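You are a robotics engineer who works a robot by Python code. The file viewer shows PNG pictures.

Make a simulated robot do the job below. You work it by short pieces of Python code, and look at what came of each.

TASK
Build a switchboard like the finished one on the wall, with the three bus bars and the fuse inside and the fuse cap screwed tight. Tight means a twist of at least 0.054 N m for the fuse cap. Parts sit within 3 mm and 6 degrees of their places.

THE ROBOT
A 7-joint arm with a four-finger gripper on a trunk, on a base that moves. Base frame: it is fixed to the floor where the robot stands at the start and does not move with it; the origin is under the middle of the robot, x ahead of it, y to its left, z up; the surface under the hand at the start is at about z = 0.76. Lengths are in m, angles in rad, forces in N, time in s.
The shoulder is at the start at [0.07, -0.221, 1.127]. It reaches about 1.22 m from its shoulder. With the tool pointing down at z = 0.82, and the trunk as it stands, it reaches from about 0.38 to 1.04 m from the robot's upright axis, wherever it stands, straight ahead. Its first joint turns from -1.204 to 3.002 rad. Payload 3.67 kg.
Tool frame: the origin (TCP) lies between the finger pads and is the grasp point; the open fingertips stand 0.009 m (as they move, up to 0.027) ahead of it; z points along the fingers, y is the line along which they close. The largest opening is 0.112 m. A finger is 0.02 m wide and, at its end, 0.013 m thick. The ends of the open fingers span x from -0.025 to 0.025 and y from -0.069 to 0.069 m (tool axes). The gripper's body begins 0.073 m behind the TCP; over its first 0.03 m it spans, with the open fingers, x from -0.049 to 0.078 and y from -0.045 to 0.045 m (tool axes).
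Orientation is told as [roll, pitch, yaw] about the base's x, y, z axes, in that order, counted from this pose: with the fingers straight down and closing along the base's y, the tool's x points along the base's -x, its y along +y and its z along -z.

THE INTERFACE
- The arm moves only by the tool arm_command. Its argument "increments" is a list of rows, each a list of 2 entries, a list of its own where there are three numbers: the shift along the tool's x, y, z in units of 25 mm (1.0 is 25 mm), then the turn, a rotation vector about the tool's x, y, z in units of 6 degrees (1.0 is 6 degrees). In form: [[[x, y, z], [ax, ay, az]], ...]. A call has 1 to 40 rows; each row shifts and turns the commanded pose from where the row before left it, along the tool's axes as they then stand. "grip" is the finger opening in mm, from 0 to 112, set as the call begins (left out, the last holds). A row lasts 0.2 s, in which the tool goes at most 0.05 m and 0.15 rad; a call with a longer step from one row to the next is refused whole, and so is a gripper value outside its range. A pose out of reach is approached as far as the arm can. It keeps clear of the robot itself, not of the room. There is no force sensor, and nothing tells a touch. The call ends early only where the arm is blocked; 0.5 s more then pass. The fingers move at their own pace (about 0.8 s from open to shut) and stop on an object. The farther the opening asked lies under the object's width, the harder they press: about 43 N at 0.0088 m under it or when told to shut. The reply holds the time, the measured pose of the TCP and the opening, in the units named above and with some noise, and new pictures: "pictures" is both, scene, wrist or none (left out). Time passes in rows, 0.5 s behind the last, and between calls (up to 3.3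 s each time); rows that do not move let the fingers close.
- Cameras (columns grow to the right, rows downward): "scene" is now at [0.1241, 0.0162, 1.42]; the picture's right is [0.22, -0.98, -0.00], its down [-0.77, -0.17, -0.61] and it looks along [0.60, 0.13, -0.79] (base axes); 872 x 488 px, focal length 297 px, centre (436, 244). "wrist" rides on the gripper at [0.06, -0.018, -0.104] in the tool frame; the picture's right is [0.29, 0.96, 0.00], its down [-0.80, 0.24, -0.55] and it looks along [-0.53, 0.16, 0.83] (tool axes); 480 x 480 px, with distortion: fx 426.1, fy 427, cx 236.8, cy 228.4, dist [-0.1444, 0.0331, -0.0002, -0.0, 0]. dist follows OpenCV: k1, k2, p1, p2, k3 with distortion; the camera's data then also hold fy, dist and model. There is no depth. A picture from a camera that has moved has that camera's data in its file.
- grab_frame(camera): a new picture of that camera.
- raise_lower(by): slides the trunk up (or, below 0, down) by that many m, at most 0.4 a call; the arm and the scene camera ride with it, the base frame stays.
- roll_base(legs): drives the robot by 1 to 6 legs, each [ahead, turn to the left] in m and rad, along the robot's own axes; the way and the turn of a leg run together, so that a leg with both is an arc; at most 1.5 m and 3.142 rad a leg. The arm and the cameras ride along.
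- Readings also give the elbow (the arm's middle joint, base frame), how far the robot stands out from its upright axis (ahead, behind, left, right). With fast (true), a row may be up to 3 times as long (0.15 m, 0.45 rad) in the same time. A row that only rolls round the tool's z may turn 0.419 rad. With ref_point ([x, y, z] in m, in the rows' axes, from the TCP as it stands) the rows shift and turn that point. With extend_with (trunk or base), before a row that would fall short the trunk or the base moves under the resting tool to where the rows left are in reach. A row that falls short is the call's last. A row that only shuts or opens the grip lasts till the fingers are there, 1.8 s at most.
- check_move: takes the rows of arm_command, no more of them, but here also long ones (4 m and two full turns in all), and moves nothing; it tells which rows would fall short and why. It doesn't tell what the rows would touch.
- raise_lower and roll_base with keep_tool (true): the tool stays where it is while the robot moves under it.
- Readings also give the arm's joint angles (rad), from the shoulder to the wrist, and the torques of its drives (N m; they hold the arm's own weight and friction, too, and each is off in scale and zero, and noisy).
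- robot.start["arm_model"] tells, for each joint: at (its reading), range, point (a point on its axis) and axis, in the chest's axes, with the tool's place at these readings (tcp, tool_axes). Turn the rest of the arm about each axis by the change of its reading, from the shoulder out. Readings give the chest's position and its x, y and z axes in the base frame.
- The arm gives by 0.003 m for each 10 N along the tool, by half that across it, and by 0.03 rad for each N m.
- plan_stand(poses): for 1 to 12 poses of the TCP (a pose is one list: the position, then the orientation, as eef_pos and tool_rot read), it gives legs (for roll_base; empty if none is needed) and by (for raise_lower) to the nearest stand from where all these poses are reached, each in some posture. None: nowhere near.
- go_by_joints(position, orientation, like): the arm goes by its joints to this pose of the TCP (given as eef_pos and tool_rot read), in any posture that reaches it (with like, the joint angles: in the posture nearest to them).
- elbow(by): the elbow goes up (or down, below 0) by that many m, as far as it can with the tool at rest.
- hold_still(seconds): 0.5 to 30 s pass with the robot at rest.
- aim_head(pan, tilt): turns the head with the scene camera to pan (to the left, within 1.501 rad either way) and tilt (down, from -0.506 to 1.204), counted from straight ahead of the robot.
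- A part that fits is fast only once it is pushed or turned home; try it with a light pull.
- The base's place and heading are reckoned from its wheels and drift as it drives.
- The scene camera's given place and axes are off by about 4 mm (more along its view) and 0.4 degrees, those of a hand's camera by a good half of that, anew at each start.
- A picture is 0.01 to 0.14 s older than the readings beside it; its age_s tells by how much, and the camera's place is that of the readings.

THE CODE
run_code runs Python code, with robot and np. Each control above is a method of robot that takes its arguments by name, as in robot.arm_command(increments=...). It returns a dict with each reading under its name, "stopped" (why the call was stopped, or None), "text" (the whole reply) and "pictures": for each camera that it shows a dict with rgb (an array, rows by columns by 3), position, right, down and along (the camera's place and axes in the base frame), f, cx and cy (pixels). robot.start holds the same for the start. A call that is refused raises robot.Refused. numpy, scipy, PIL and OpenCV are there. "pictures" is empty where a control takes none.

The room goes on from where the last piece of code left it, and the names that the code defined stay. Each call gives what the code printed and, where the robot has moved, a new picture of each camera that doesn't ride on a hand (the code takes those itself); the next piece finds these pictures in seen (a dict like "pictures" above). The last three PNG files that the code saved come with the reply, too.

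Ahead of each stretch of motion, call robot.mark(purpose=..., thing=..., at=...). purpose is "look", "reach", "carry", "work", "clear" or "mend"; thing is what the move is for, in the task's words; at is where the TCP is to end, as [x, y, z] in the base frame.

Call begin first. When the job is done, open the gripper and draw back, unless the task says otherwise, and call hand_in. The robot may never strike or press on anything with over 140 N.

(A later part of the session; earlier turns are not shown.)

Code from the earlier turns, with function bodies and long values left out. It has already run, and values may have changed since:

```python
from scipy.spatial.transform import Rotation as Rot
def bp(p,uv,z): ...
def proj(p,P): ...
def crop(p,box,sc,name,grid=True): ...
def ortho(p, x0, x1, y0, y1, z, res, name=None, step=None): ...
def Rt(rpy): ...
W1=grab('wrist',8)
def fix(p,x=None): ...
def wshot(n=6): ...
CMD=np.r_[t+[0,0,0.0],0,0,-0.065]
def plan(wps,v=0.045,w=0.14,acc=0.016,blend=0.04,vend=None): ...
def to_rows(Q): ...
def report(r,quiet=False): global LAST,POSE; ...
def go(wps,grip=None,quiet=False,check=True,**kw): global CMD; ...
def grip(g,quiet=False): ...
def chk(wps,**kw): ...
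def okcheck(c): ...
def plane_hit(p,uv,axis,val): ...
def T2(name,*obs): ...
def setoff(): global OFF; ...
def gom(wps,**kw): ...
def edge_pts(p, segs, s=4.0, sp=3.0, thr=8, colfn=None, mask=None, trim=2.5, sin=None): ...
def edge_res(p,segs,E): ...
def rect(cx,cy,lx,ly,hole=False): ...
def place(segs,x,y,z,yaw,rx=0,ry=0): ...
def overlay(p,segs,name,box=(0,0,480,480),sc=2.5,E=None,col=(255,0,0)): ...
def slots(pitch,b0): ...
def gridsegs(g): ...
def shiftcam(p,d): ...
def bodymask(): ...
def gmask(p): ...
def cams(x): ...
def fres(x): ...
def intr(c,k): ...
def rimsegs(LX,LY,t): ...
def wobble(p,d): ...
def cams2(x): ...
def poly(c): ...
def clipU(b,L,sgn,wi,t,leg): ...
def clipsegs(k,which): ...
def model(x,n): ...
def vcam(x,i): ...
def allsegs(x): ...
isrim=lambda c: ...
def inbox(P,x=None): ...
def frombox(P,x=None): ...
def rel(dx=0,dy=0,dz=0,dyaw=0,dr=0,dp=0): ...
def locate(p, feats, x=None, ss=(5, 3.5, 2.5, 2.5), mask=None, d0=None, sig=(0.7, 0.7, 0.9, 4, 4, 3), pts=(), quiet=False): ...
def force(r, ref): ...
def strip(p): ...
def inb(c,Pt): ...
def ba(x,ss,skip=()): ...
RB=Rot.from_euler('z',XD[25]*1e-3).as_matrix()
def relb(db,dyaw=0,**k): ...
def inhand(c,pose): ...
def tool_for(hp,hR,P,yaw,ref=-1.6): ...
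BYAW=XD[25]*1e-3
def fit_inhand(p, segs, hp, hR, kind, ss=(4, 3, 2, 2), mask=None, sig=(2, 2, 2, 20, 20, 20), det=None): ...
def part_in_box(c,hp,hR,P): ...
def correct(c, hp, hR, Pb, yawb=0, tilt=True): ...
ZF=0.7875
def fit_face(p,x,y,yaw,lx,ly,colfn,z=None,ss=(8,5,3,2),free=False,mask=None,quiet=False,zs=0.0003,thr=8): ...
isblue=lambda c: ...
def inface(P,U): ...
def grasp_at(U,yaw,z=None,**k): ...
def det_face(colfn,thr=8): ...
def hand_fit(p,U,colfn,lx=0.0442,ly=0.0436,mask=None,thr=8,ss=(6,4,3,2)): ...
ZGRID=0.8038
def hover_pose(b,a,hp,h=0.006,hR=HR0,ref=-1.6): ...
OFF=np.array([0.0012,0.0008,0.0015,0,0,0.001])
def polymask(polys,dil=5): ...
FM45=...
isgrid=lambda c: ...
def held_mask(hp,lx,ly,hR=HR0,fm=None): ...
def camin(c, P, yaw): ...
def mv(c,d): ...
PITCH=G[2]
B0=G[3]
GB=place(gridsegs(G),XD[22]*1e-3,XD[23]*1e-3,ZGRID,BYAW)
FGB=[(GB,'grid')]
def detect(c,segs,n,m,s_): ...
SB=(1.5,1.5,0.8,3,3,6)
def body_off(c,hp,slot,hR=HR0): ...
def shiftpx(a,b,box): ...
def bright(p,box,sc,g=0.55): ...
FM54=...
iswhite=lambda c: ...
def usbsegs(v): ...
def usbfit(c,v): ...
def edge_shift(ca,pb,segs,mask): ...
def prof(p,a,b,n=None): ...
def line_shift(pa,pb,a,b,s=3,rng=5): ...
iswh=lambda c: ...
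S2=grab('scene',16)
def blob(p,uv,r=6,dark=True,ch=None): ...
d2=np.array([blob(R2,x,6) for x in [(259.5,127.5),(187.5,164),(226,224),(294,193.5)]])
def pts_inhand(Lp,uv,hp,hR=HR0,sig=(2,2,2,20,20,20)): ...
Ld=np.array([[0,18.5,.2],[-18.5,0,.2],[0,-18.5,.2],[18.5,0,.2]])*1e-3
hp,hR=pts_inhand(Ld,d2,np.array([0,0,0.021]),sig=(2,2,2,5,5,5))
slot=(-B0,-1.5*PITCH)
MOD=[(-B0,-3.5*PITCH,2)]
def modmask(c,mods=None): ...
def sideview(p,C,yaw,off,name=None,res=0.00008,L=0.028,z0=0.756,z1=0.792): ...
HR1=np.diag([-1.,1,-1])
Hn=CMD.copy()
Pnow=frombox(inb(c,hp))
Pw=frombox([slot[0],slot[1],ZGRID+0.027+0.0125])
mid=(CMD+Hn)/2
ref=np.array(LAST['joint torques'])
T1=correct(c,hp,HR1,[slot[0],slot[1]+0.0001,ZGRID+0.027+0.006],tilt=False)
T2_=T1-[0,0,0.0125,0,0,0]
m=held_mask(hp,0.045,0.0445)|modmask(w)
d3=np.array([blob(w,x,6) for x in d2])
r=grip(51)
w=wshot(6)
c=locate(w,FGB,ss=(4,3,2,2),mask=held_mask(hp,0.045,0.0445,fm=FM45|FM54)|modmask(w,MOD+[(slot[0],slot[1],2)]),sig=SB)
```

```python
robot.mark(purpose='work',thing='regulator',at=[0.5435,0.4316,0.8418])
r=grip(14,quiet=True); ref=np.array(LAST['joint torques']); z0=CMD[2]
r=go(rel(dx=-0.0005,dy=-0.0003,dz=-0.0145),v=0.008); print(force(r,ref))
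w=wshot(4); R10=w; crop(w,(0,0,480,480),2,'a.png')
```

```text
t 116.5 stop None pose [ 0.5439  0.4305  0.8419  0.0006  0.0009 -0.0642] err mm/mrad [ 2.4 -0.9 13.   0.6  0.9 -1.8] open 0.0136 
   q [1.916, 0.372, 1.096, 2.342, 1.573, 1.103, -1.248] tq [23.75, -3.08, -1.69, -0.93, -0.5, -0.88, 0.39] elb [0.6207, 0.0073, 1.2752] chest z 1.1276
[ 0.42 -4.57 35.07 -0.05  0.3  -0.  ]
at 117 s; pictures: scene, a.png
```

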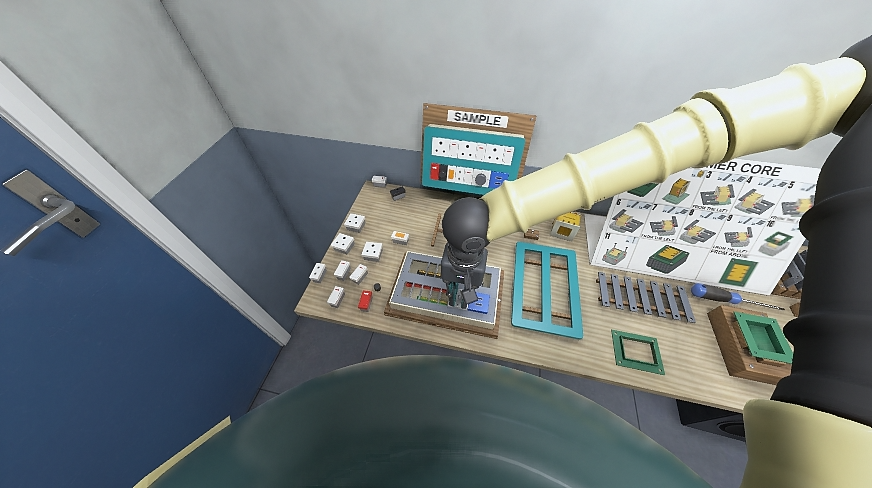

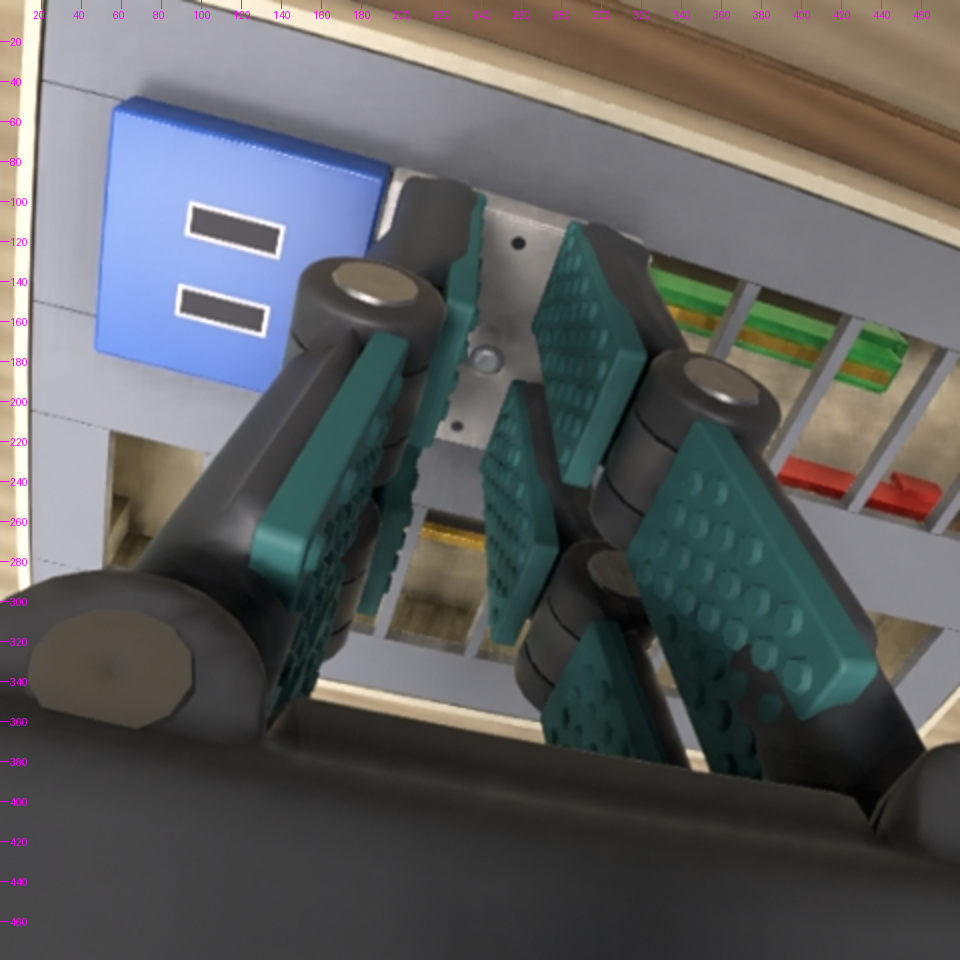

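```python
MOD.append((-B0,-1.5*PITCH,2))
crop(S2,(295,165,425,325),7,'a.png')
ortho(S2,0.48,1.0,0.56,0.86,ZF,0.0005,'b.png')
ortho(fix(W1),0.48,1.0,0.56,0.86,ZF,0.0005,'c.png')
print(robot.start['arm_model'])
```

```text
{'at': [2.11708, 0.13666, 1.42681, 1.92475, 2.06787, 1.34111, -1.45194], 'range': [[-1.15192, 2.96706], [-0.40143, 2.56563], [-2.56563, 2.56563], [0.03491, 2.51327], [-2.86234, 2.86234], [-2.00713, 2.00713], [-3.00197, 3.00197]], 'point': [[0.0698, -0.136, 0.0001], [0.0698, -0.2213, 0.0001], [0.2018, -0.2426, 0.0804], [0.5169, -0.2563, 0.2659], [0.5306, -0.1001, 0.2479], [0.4929, 0.2155, 0.1735], [0.493, 0.2155, 0.1185]], 'axis': [[0.0, -1.0, 0.0001], [0.5196, -0.0001, -0.8544], [0.8464, -0.1362, 0.5148], [-0.4975, 0.1423, 0.8557], [-0.1154, 0.9668, -0.2279], [-0.993, -0.1185, -0.0002], [0.0002, -0.0001, -1.0]], 'slides': [False, False, False, False, False, False, False], 'tcp': [0.493, 0.2155, -0.048], 'tool_axes': [[-1.0, 0.0, -0.0002], [0.0, 1.0, -0.0001], [0.0002, -0.0001, -1.0]]}
at 117 s; pictures: a.png, b.png, c.png
```

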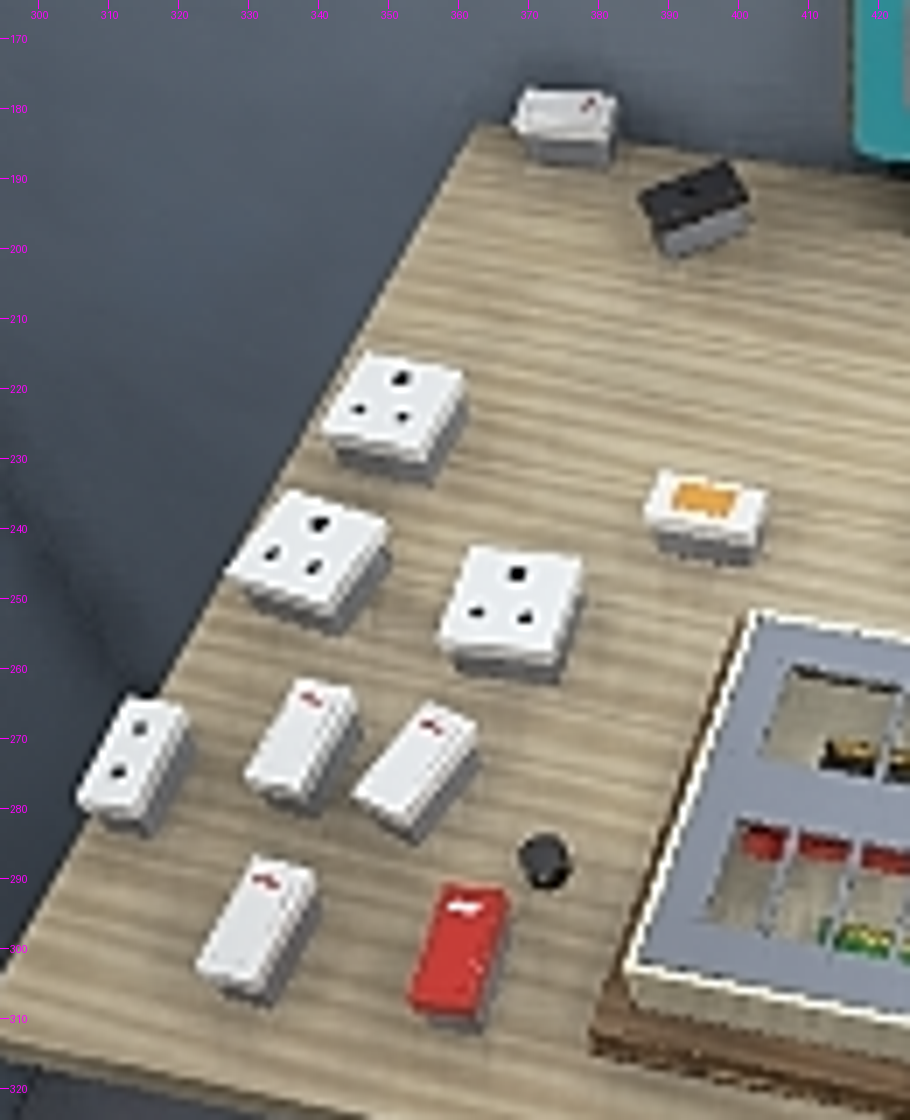

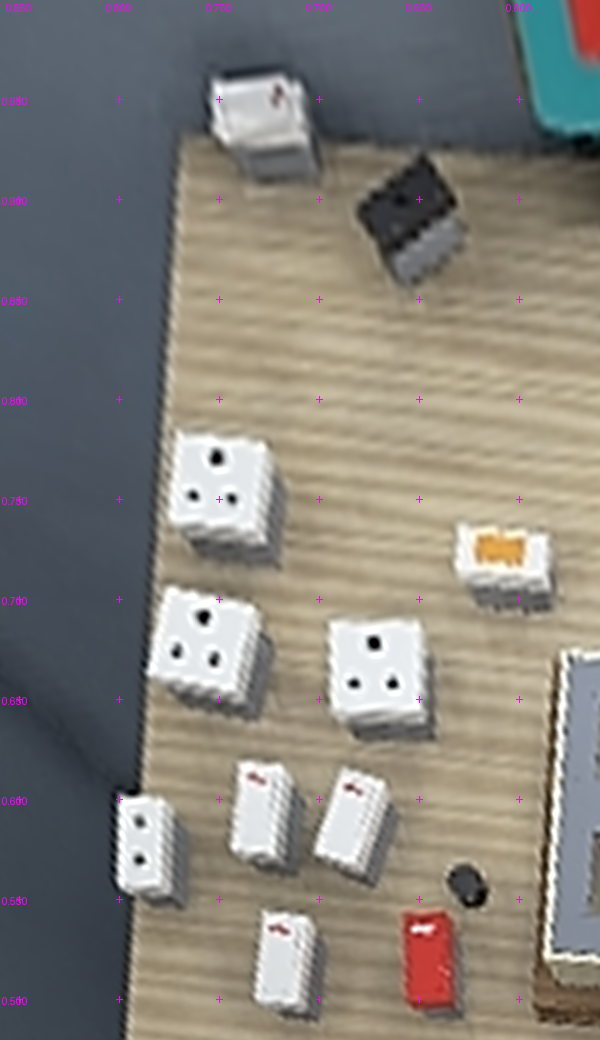

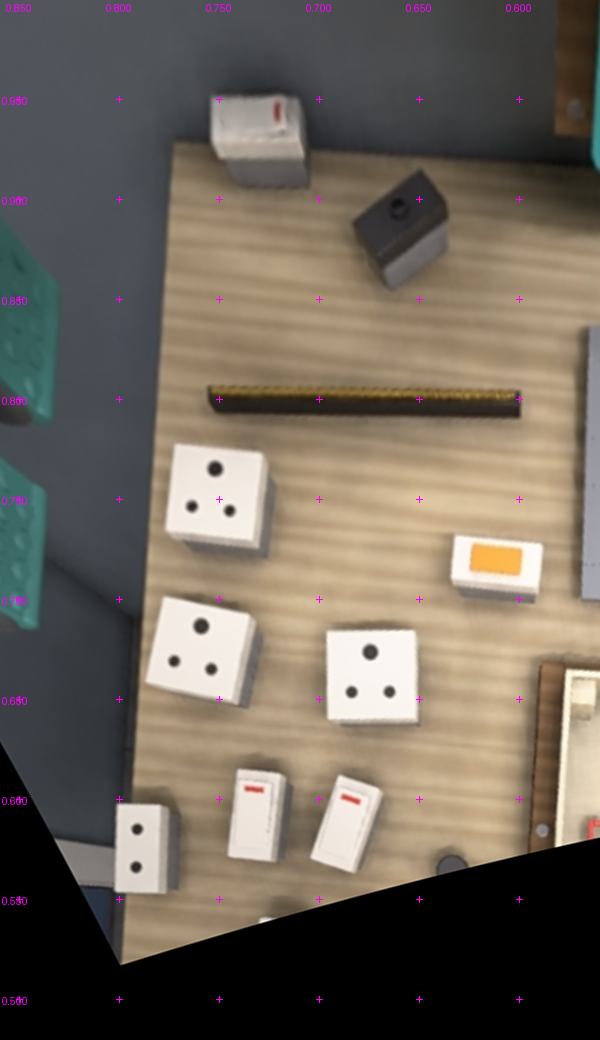

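```python
U4=np.array([0.9405,0.7315,ZF,-np.pi/2])
tl=np.radians(8); hp4=np.array([-0.016,0,0.0218])
Rg=Rt([0,-tl,0]); Pg=U4[:3]-Rg@hp4; print(Pg,Rg[:,2])
Hh=np.r_[Pg-Rg[:,2]*0.05-[0.006,0,0],0,-tl,0]
wps=[rel(dz=0.075),[0.74,0.665,0.905,0,-0.08,-0.02],Hh]
Q=chk(wps,blend=[0.04,0.1])
```

```text
[0.9216 0.7315 0.8069] [ 0.1392  0.     -0.9903]
17 {'stopped': None, 'text': 'every row is in reach', 'every row is in reach': '', 'pictures': {}}
at 117 s; pictures: scene
```

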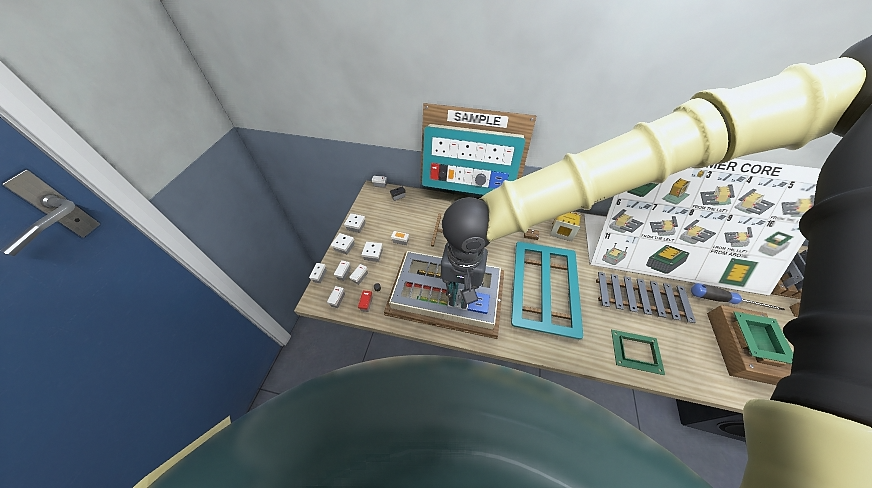

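```python
robot.mark(purpose='clear',thing='regulator',at=list(POSE[:3]+[0,0,0.025]))
go(rel(dz=0.036),quiet=True)
w=wshot(4); R11=w
robot.mark(purpose='reach',thing='switch',at=list(Pg))
wps=[rel(dx=0.01,dy=0.012,dz=0.035),[0.74,0.665,0.905,0,-0.08,-0.02],Hh]
r=go(wps,blend=[0.03,0.1],grip=56,vend=(0.03,0.018))
w=wshot(6); X1=w
v,sg,E=fit_face(w,U4[0],U4[1],U4[3],0.0445,0.0215,iswh,free=True)
overlay(w,sg,'a.png',E=E,sc=2); crop(R11,(0,0,480,480),2,'b.png')
```

```text
t 121.4 stop None pose [ 0.9105  0.7312  0.8577 -0.0018 -0.1349 -0.0008] err mm/mrad [ 1.8 -0.3  1.3 -1.8  4.8 -0.8] open 0.0566 
   q [1.717, -0.234, 1.222, 1.051, 1.761, 1.265, -1.95] tq [49.88, 5.78, 9.77, -6.02, -0.36, -0.06, 0.39] elb [0.6596, 0.3181, 1.1859] chest z 1.1269
face [  943.3   733.2   787.5 -1606.1    44.3    21.1] [24  1  0  3] 0.44
at 121 s; pictures: scene, a.png, b.png
```

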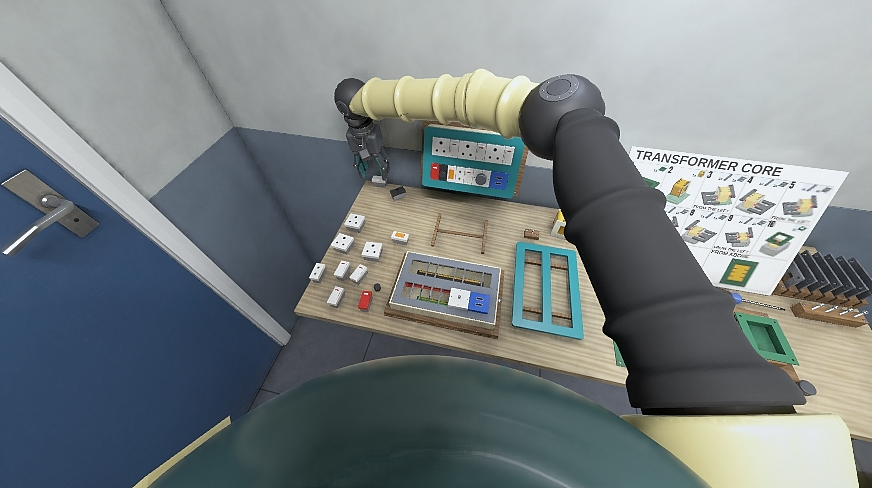

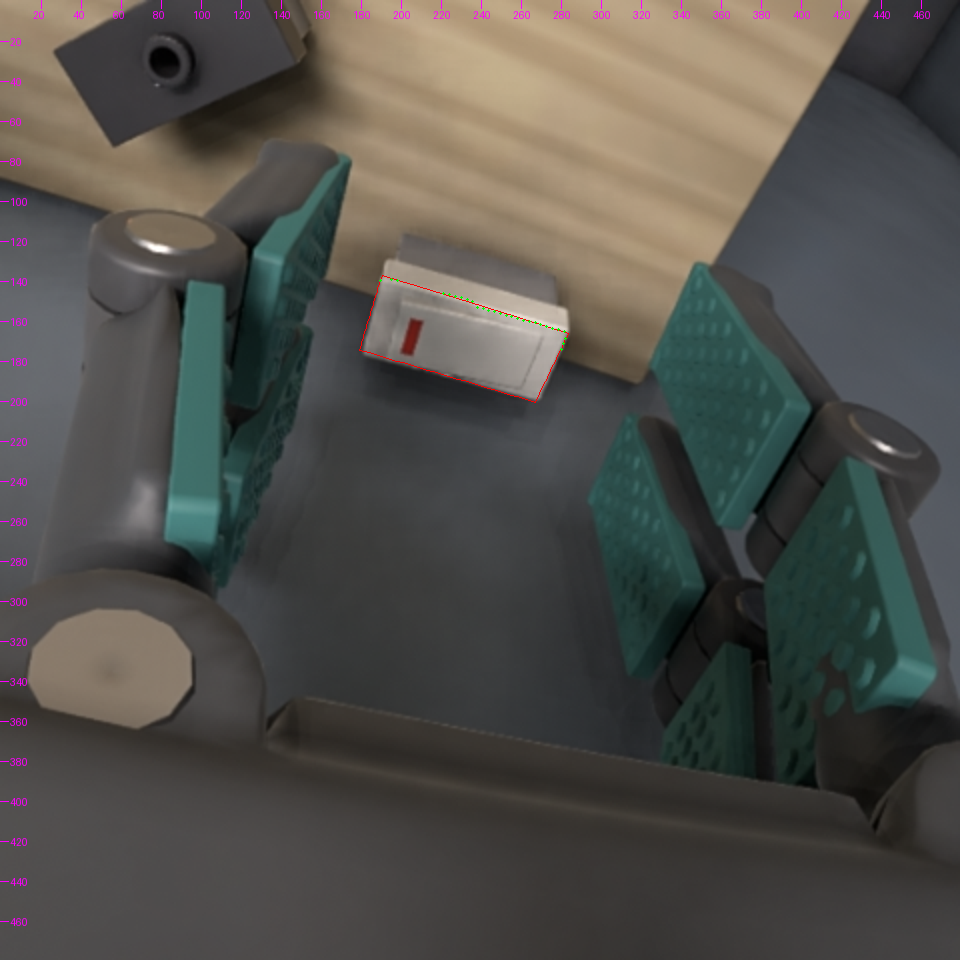

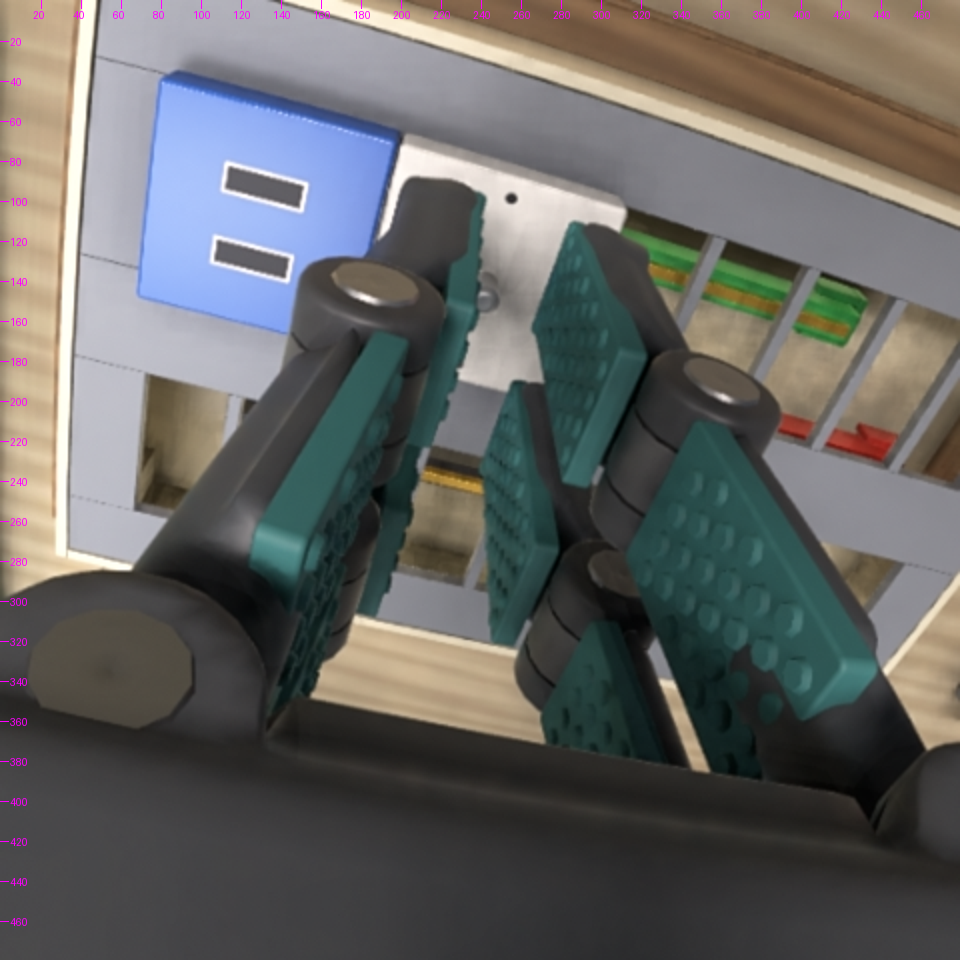

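```python
isgw=lambda c:c.min()>85 and c.max()-c.min()<0.2*c.max()
v,sg,E=fit_face(X1,0.9425,0.733,-1.606,0.0445,0.0215,isgw,free=True,ss=(4,3,2,2),thr=5)
overlay(X1,sg,'a.png',E=E,box=(165,100,305,220),sc=8)
print('table back edge',bp(X1,[(0,88),(46,102),(165,140),(290,181),(319,190)],0.7600))
crop(X1,(0,0,170,100),6,'b.png')
print('holder corners',bp(X1,[(26,25),(56,72.5),(147,30)],ZF))
U4=v.copy()
```

```text
face [  943.9   733.6   787.5 -1568.6    44.1    21.3] [31  2  0  4] 0.06
table back edge [[0.9483 0.6114 0.76  ]
 [0.9497 0.6358 0.76  ]
 [0.9536 0.699  0.76  ]
 [0.9576 0.7696 0.76  ]
 [0.9581 0.7871 0.76  ]]
holder corners [[0.9017 0.6374 0.7875]
 [0.9186 0.6505 0.7875]
 [0.8914 0.685  0.7875]]
at 121 s; pictures: a.png, b.png
```

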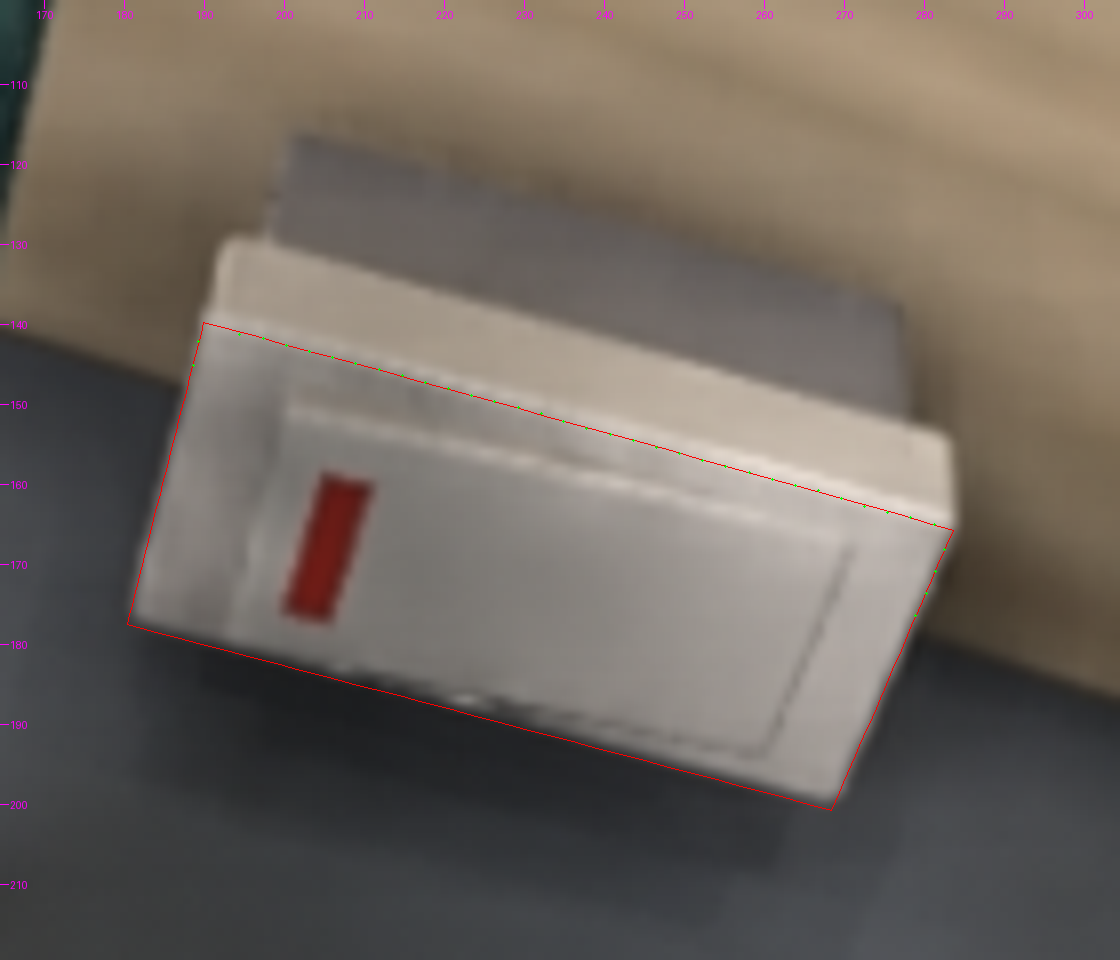

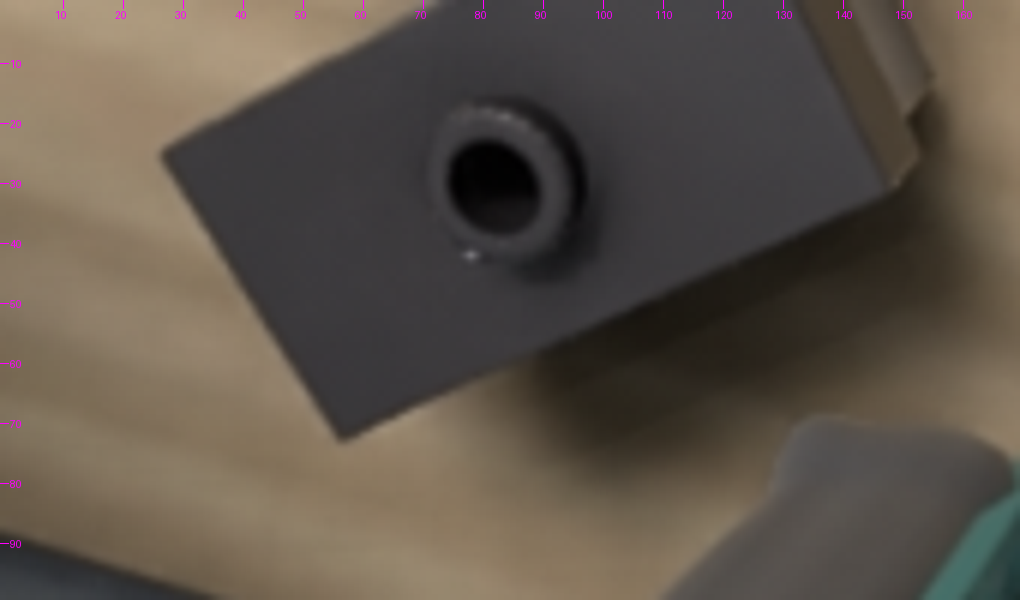

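```python
U4=np.array([0.9434,0.7337,ZF,-1.5686])
tl=np.radians(12); hp4=np.array([-0.0165,0,0.0222])
Rg=Rt([0,-tl,0.002]); Pg=U4[:3]-Rg@hp4; print(Pg)
hR4=Rg.T@Rot.from_euler('z',U4[3]).as_matrix()
for sl in [(B0,2*PITCH),(B0,-PITCH),(B0,-4*PITCH),(-B0,0)]:
    H=hover_pose(*sl,hp4,h=0.006,hR=hR4,ref=1.5)
    Hd=hover_pose(*sl,hp4,h=-0.011,hR=hR4,ref=1.5)
    Q=plan([[0.86,0.70,0.90,0,-tl,0.1],np.r_[H[:2],0.90,H[3:]],H,Hd],blend=[0.05,0.03,0.001]); c_=robot.check_move(increments=to_rows(Q)[:40]); print(sl,H,len(Q),c_['text'])
```

```text
[0.9226 0.7337 0.8058]
(np.float64(0.0330038819858649), np.float64(0.04499999849047649)) [ 0.6131  0.4852  0.8551  0.     -0.2094  1.5084] 19 every row is in reach
(np.float64(0.0330038819858649), np.float64(-0.022499999245238246)) [ 0.6089  0.4179  0.8551  0.     -0.2094  1.5084] 18 would fall short: row 14 (row 14: joint 7 at its end (1 is at the shoulder); short by 0.013 m and 0.035 rad; another posture of the arm reaches the last pose; with extend_with the robot looks for a place from which the rows are in reach)
(np.float64(0.0330038819858649), np.float64(-0.08999999698095298)) [ 0.6047  0.3505  0.8551  0.     -0.2094  1.5084] 18 would fall short: row 13, 14 (row 13: joint 7 at its end (1 is at the shoulder); short by 0.022 m and 0.07 rad; another posture of the arm reaches the last pose; with extend_with the robot looks for a place from which the rows are in reach)
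(np.float64(-0.0330038819858649), 0) [ 0.5444  0.4444  0.8551  0.     -0.2094  1.5084] 18 every row is in reach
at 121 s; pictures: scene
```

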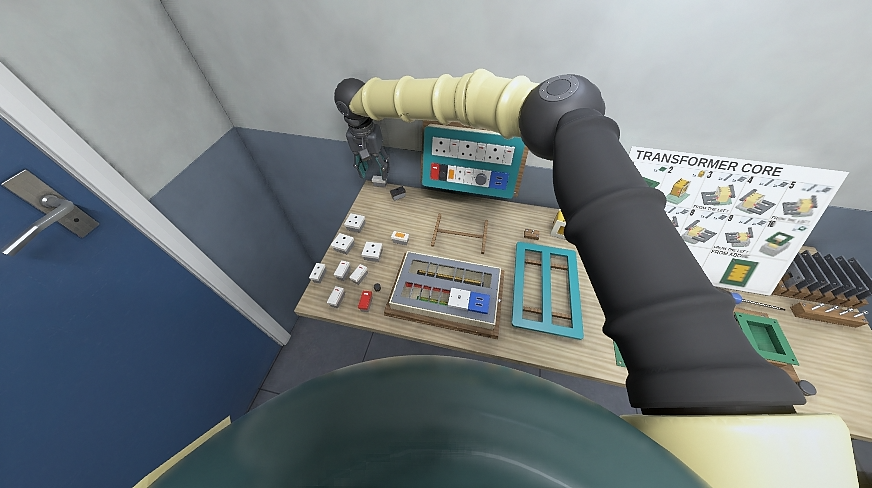

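```python
setoff(); o=OFF.copy(); o[3]=0; o[5]=0; print(o)
ref=np.array(LAST['joint torques'])
G_=np.r_[Pg,0,-tl,0.002]-o; Gm=G_.copy(); Gm[:3]-=Rg[:,2]*0.02
r=go([Gm,G_],v=0.02,blend=0.015,vend=(0.015,0.008)); print(force(r,ref))
w=wshot(4); X2=w
v,sg,E=fit_face(w,U4[0],U4[1],U4[3],0.0443,0.0213,isgw,ss=(4,3,2,2),thr=5,mask=FM54)
overlay(w,sg,'a.png',E=E,sc=2); print(inhand(w,v))
```

```text
[ 0.0018 -0.0003  0.0013  0.      0.0048  0.    ]
t 122.8 stop None pose [ 0.9227  0.7355  0.8066  0.0009 -0.2105 -0.0021] err mm/mrad [ 1.9  1.5  2.1  0.9  3.7 -4.1] open 0.0566 
   q [1.672, -0.253, 1.162, 1.038, 1.677, 1.176, -1.909] tq [50.0, 3.74, 9.59, -5.97, -0.46, -0.06, 0.42] elb [0.6605, 0.324, 1.1649] chest z 1.1269
[-0.2  -2.1   0.39  0.46  0.1   0.13]
face [  944.4   735.5   787.5 -1566.3    44.3    21.3] [36  0  9  7] 0.14
(array([-0.0172,  0.    ,  0.0231]), array([[-0.0064, -0.9779, -0.209 ],
       [-1.    ,  0.0063,  0.0008],
       [ 0.0005,  0.209 , -0.9779]]))
at 123 s; pictures: scene, a.png
```

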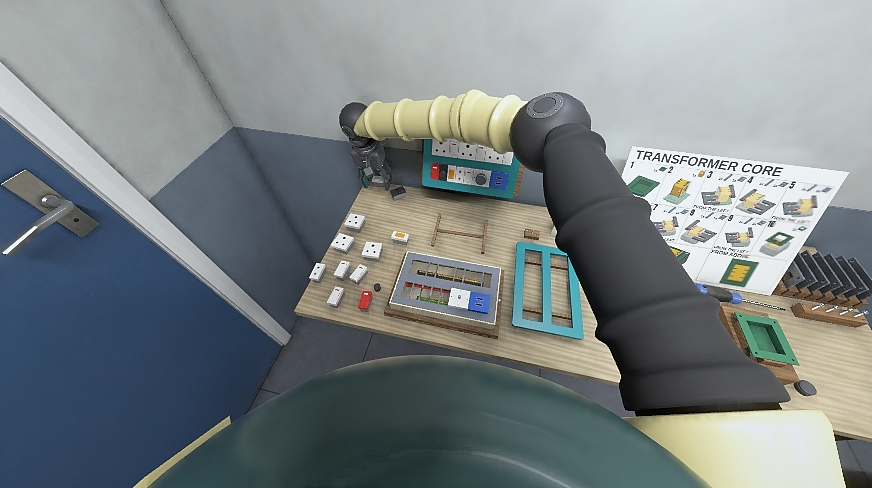

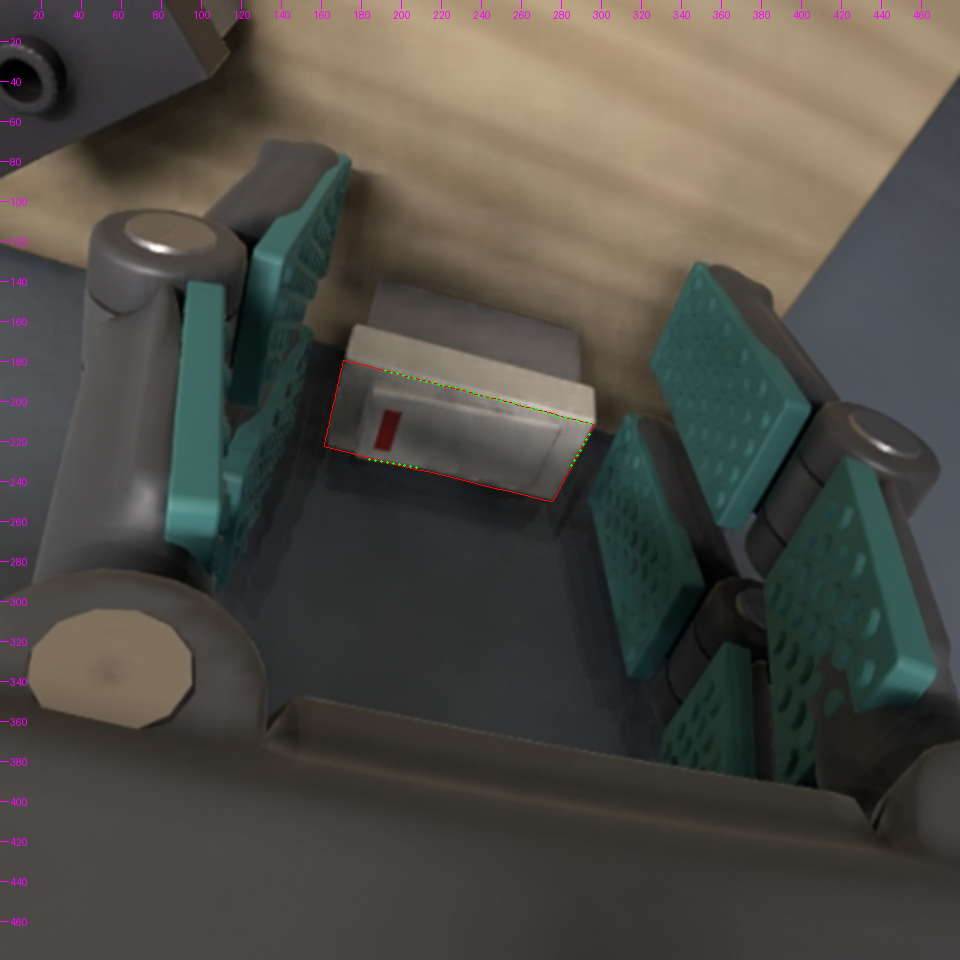

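```python
go(rel(dx=0.0003,dz=-0.002),quiet=True)
r=grip(0)
w=wshot(6); X3=w
crop(w,(140,120,330,270),6,'a.png')
v,sg,E=fit_face(w,v[0],v[1],v[3],0.0443,0.0213,isgw,ss=(4,3,2,2),thr=5,mask=np.zeros((480,480),bool))
overlay(w,sg,'b.png',E=E,box=(140,120,330,270),sc=6); print(inhand(w,v))
```

```text
t 124.5 stop None pose [ 0.9223  0.7335  0.8045  0.0005 -0.2104 -0.0027] err mm/mrad [ 1.2 -0.5  2.1  0.5  3.8 -4.7] open 0.0443 
   q [1.669, -0.253, 1.162, 1.038, 1.676, 1.173, -1.909] tq [49.38, 3.37, 9.2, -5.62, -0.4, -0.17, 0.4] elb [0.6597, 0.3254, 1.1612] chest z 1.1269
face [  944.2   735.5   787.2 -1569.4    44.3    21.3] [32  0  9  0] 0.19
(array([-0.0177,  0.002 ,  0.0215]), array([[-0.004 , -0.9779, -0.2089],
       [-1.    ,  0.004 ,  0.0005],
       [ 0.0003,  0.2089, -0.9779]]))
at 125 s; pictures: scene, a.png, b.png
```

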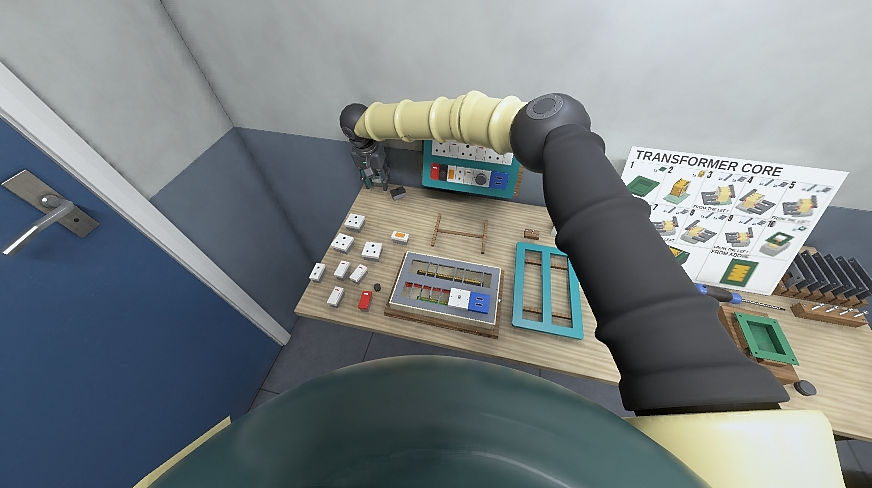

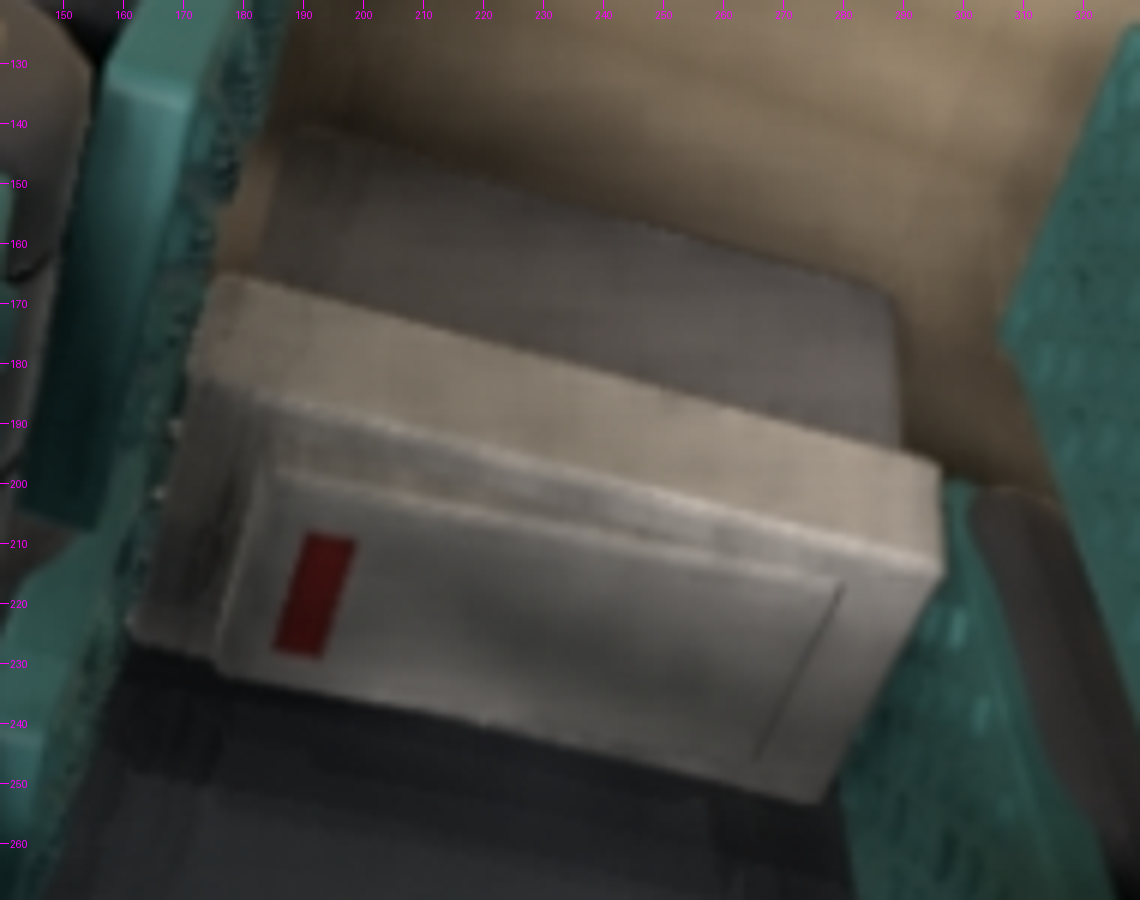

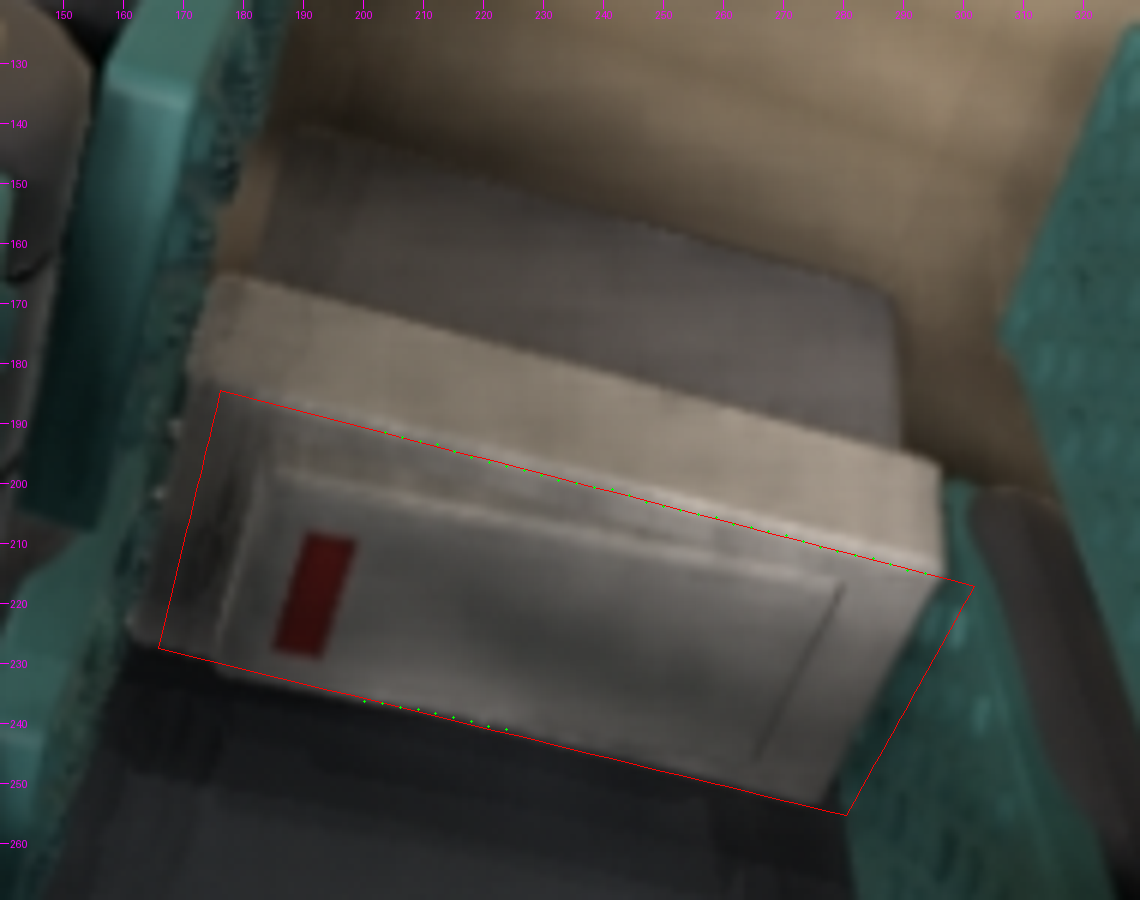

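```python
hp,hR=inhand(X3,v); hp[1]=0.0002
hR=Rt([0,-0.2104,0]).T@Rot.from_euler('z',-np.pi/2).as_matrix()
slot=(B0,2*PITCH)
H=hover_pose(*slot,hp,h=0.006,hR=hR,ref=1.5); print(H)
o=np.array([0.0015,0.0,0.0015,0,0,0])
robot.mark(purpose='carry',thing='switch',at=list(hover_pose(*slot,hp,h=-0.009,hR=hR,ref=1.5)[:3]))
wps=[rel(dx=-0.02,dz=0.07),[0.80,0.67,0.895,0,-tl,0.35],np.r_[H[:2],0.895,H[3:]]-o,H-o]
r=go(wps,blend=[0.04,0.08,0.03],vend=(0.008,0.01))
w=wshot(6); X4=w
m=held_mask(hp,0.045,0.022,hR=hR)|modmask(w)
c=locate(w,FGB,ss=(10,8,6,4,3,2,2),mask=m,sig=SB); body_off(c,hp,slot,hR=hR)
def model(hp,hR,ly):
    return np.concatenate([rect(0,0,0.045,ly),rect(0,0,0.045,ly)-[0,0,0.009],rect(0,0,0.040,ly-0.0034)-[0,0,0.027]])@hR.T+hp
overlay(c,np.concatenate([GB,model(hp,hR,0.0219)@c['R'].T+c['t']]),'a.png',E=c['E'][0],sc=2)
```

```text
[ 0.6132  0.4842  0.8541  0.     -0.2104  1.5086]
t 128.5 stop None pose [ 0.6137  0.4835  0.8546  0.0004 -0.2137  1.5057] err mm/mrad [ 2.1 -0.7  2.   0.4 -3.3 -2.9] open 0.0443 
   q [1.827, 0.419, 1.194, 2.204, 1.564, 1.005, -2.96] tq [38.42, 0.62, 11.2, -1.71, -0.17, -0.43, 0.43] elb [0.6198, -0.0145, 1.2367] chest z 1.1257
wobble [ 1.1 -0.6 -0.7  3.9  2.9  4.3] [('grid', 327, 0.16)] tcp [0.614  0.4837 0.854 ] [ 0.0036 -0.2173  1.5093]
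body off mm [ 0.93 -0.27  6.1 ] rot mrad [6.9 3.5 1.5]
at 129 s; pictures: scene, a.png
```

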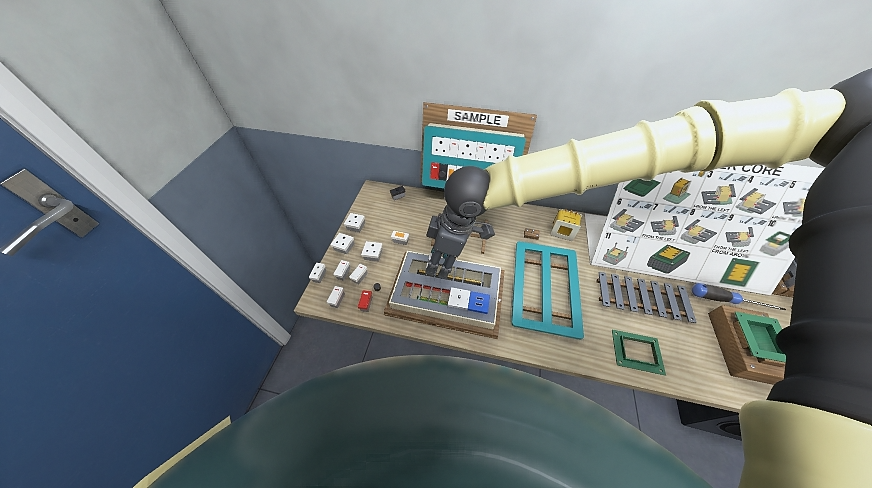

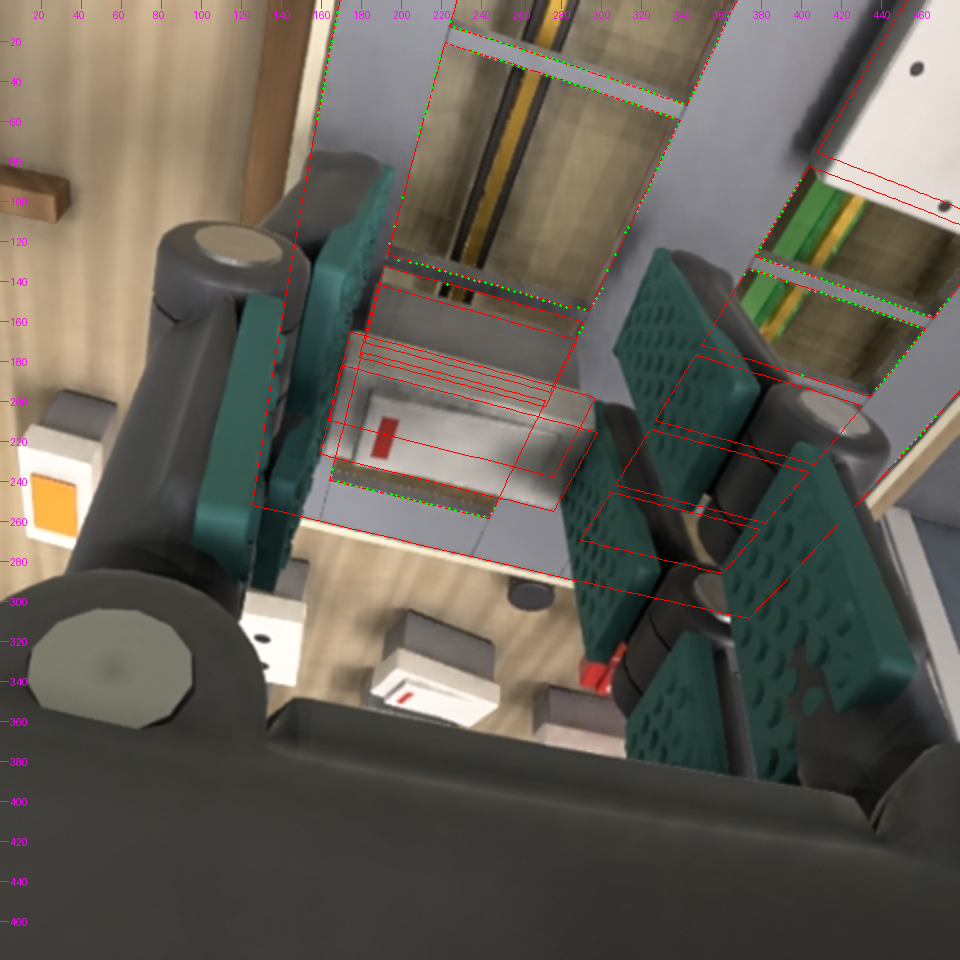

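```python
ref=np.array(LAST['joint torques'])
def lower(c,hp,hR,slot,h1,h2,v=0.006,db=(0,0),yaw=True):
    o_=inb(c,hp+hR@[0,0,-0.027])-[slot[0]+db[0],slot[1]+db[1],ZGRID]; rv=Rot.from_matrix(RB.T@c['R']@hR).as_rotvec()
    dy=-rv[2] if (yaw and abs(rv[2])>0.004) else 0
    lever=c['R']@hp; sh=-np.cross([0,0,dy],lever)
    T1=relb([-o_[0],-o_[1],h1-o_[2]],dyaw=dy); T1[:3]+=sh; T2_=T1-[0,0,h1-h2,0,0,0]
    return go([T1,T2_],v=v,blend=0.002,quiet=True)
r=lower(c,hp,hR,slot,0.003,-0.008); print(POSE-CMD,force(r,ref),r['joint angles'])
w=wshot(6); X5=w
m=held_mask(hp,0.045,0.022,hR=hR)|modmask(w)
c=locate(w,FGB,ss=(6,4,3,2,2),mask=m,sig=SB); body_off(c,hp,slot,hR=hR)
overlay(c,np.concatenate([GB,model(hp,hR,0.0219)@c['R'].T+c['t']]),'a.png',E=c['E'][0],sc=2)
```

```text
[ 0.0027 -0.0011  0.0014  0.0015 -0.0044 -0.0027] [ 0.09  2.46 -1.45  0.02 -0.04 -0.13] [1.81, 0.414, 1.176, 2.203, 1.536, 0.991, -2.948]
wobble [ 0.1  0.8 -0.9  3.2  1.3  2.4] [('grid', 302, 0.14)] tcp [0.6132 0.4849 0.8392] [ 0.003  -0.2179  1.508 ]
body off mm [ 0.19  0.83 -8.74] rot mrad [ 7.5  2.9 -0. ]
at 130 s; pictures: scene, a.png
```

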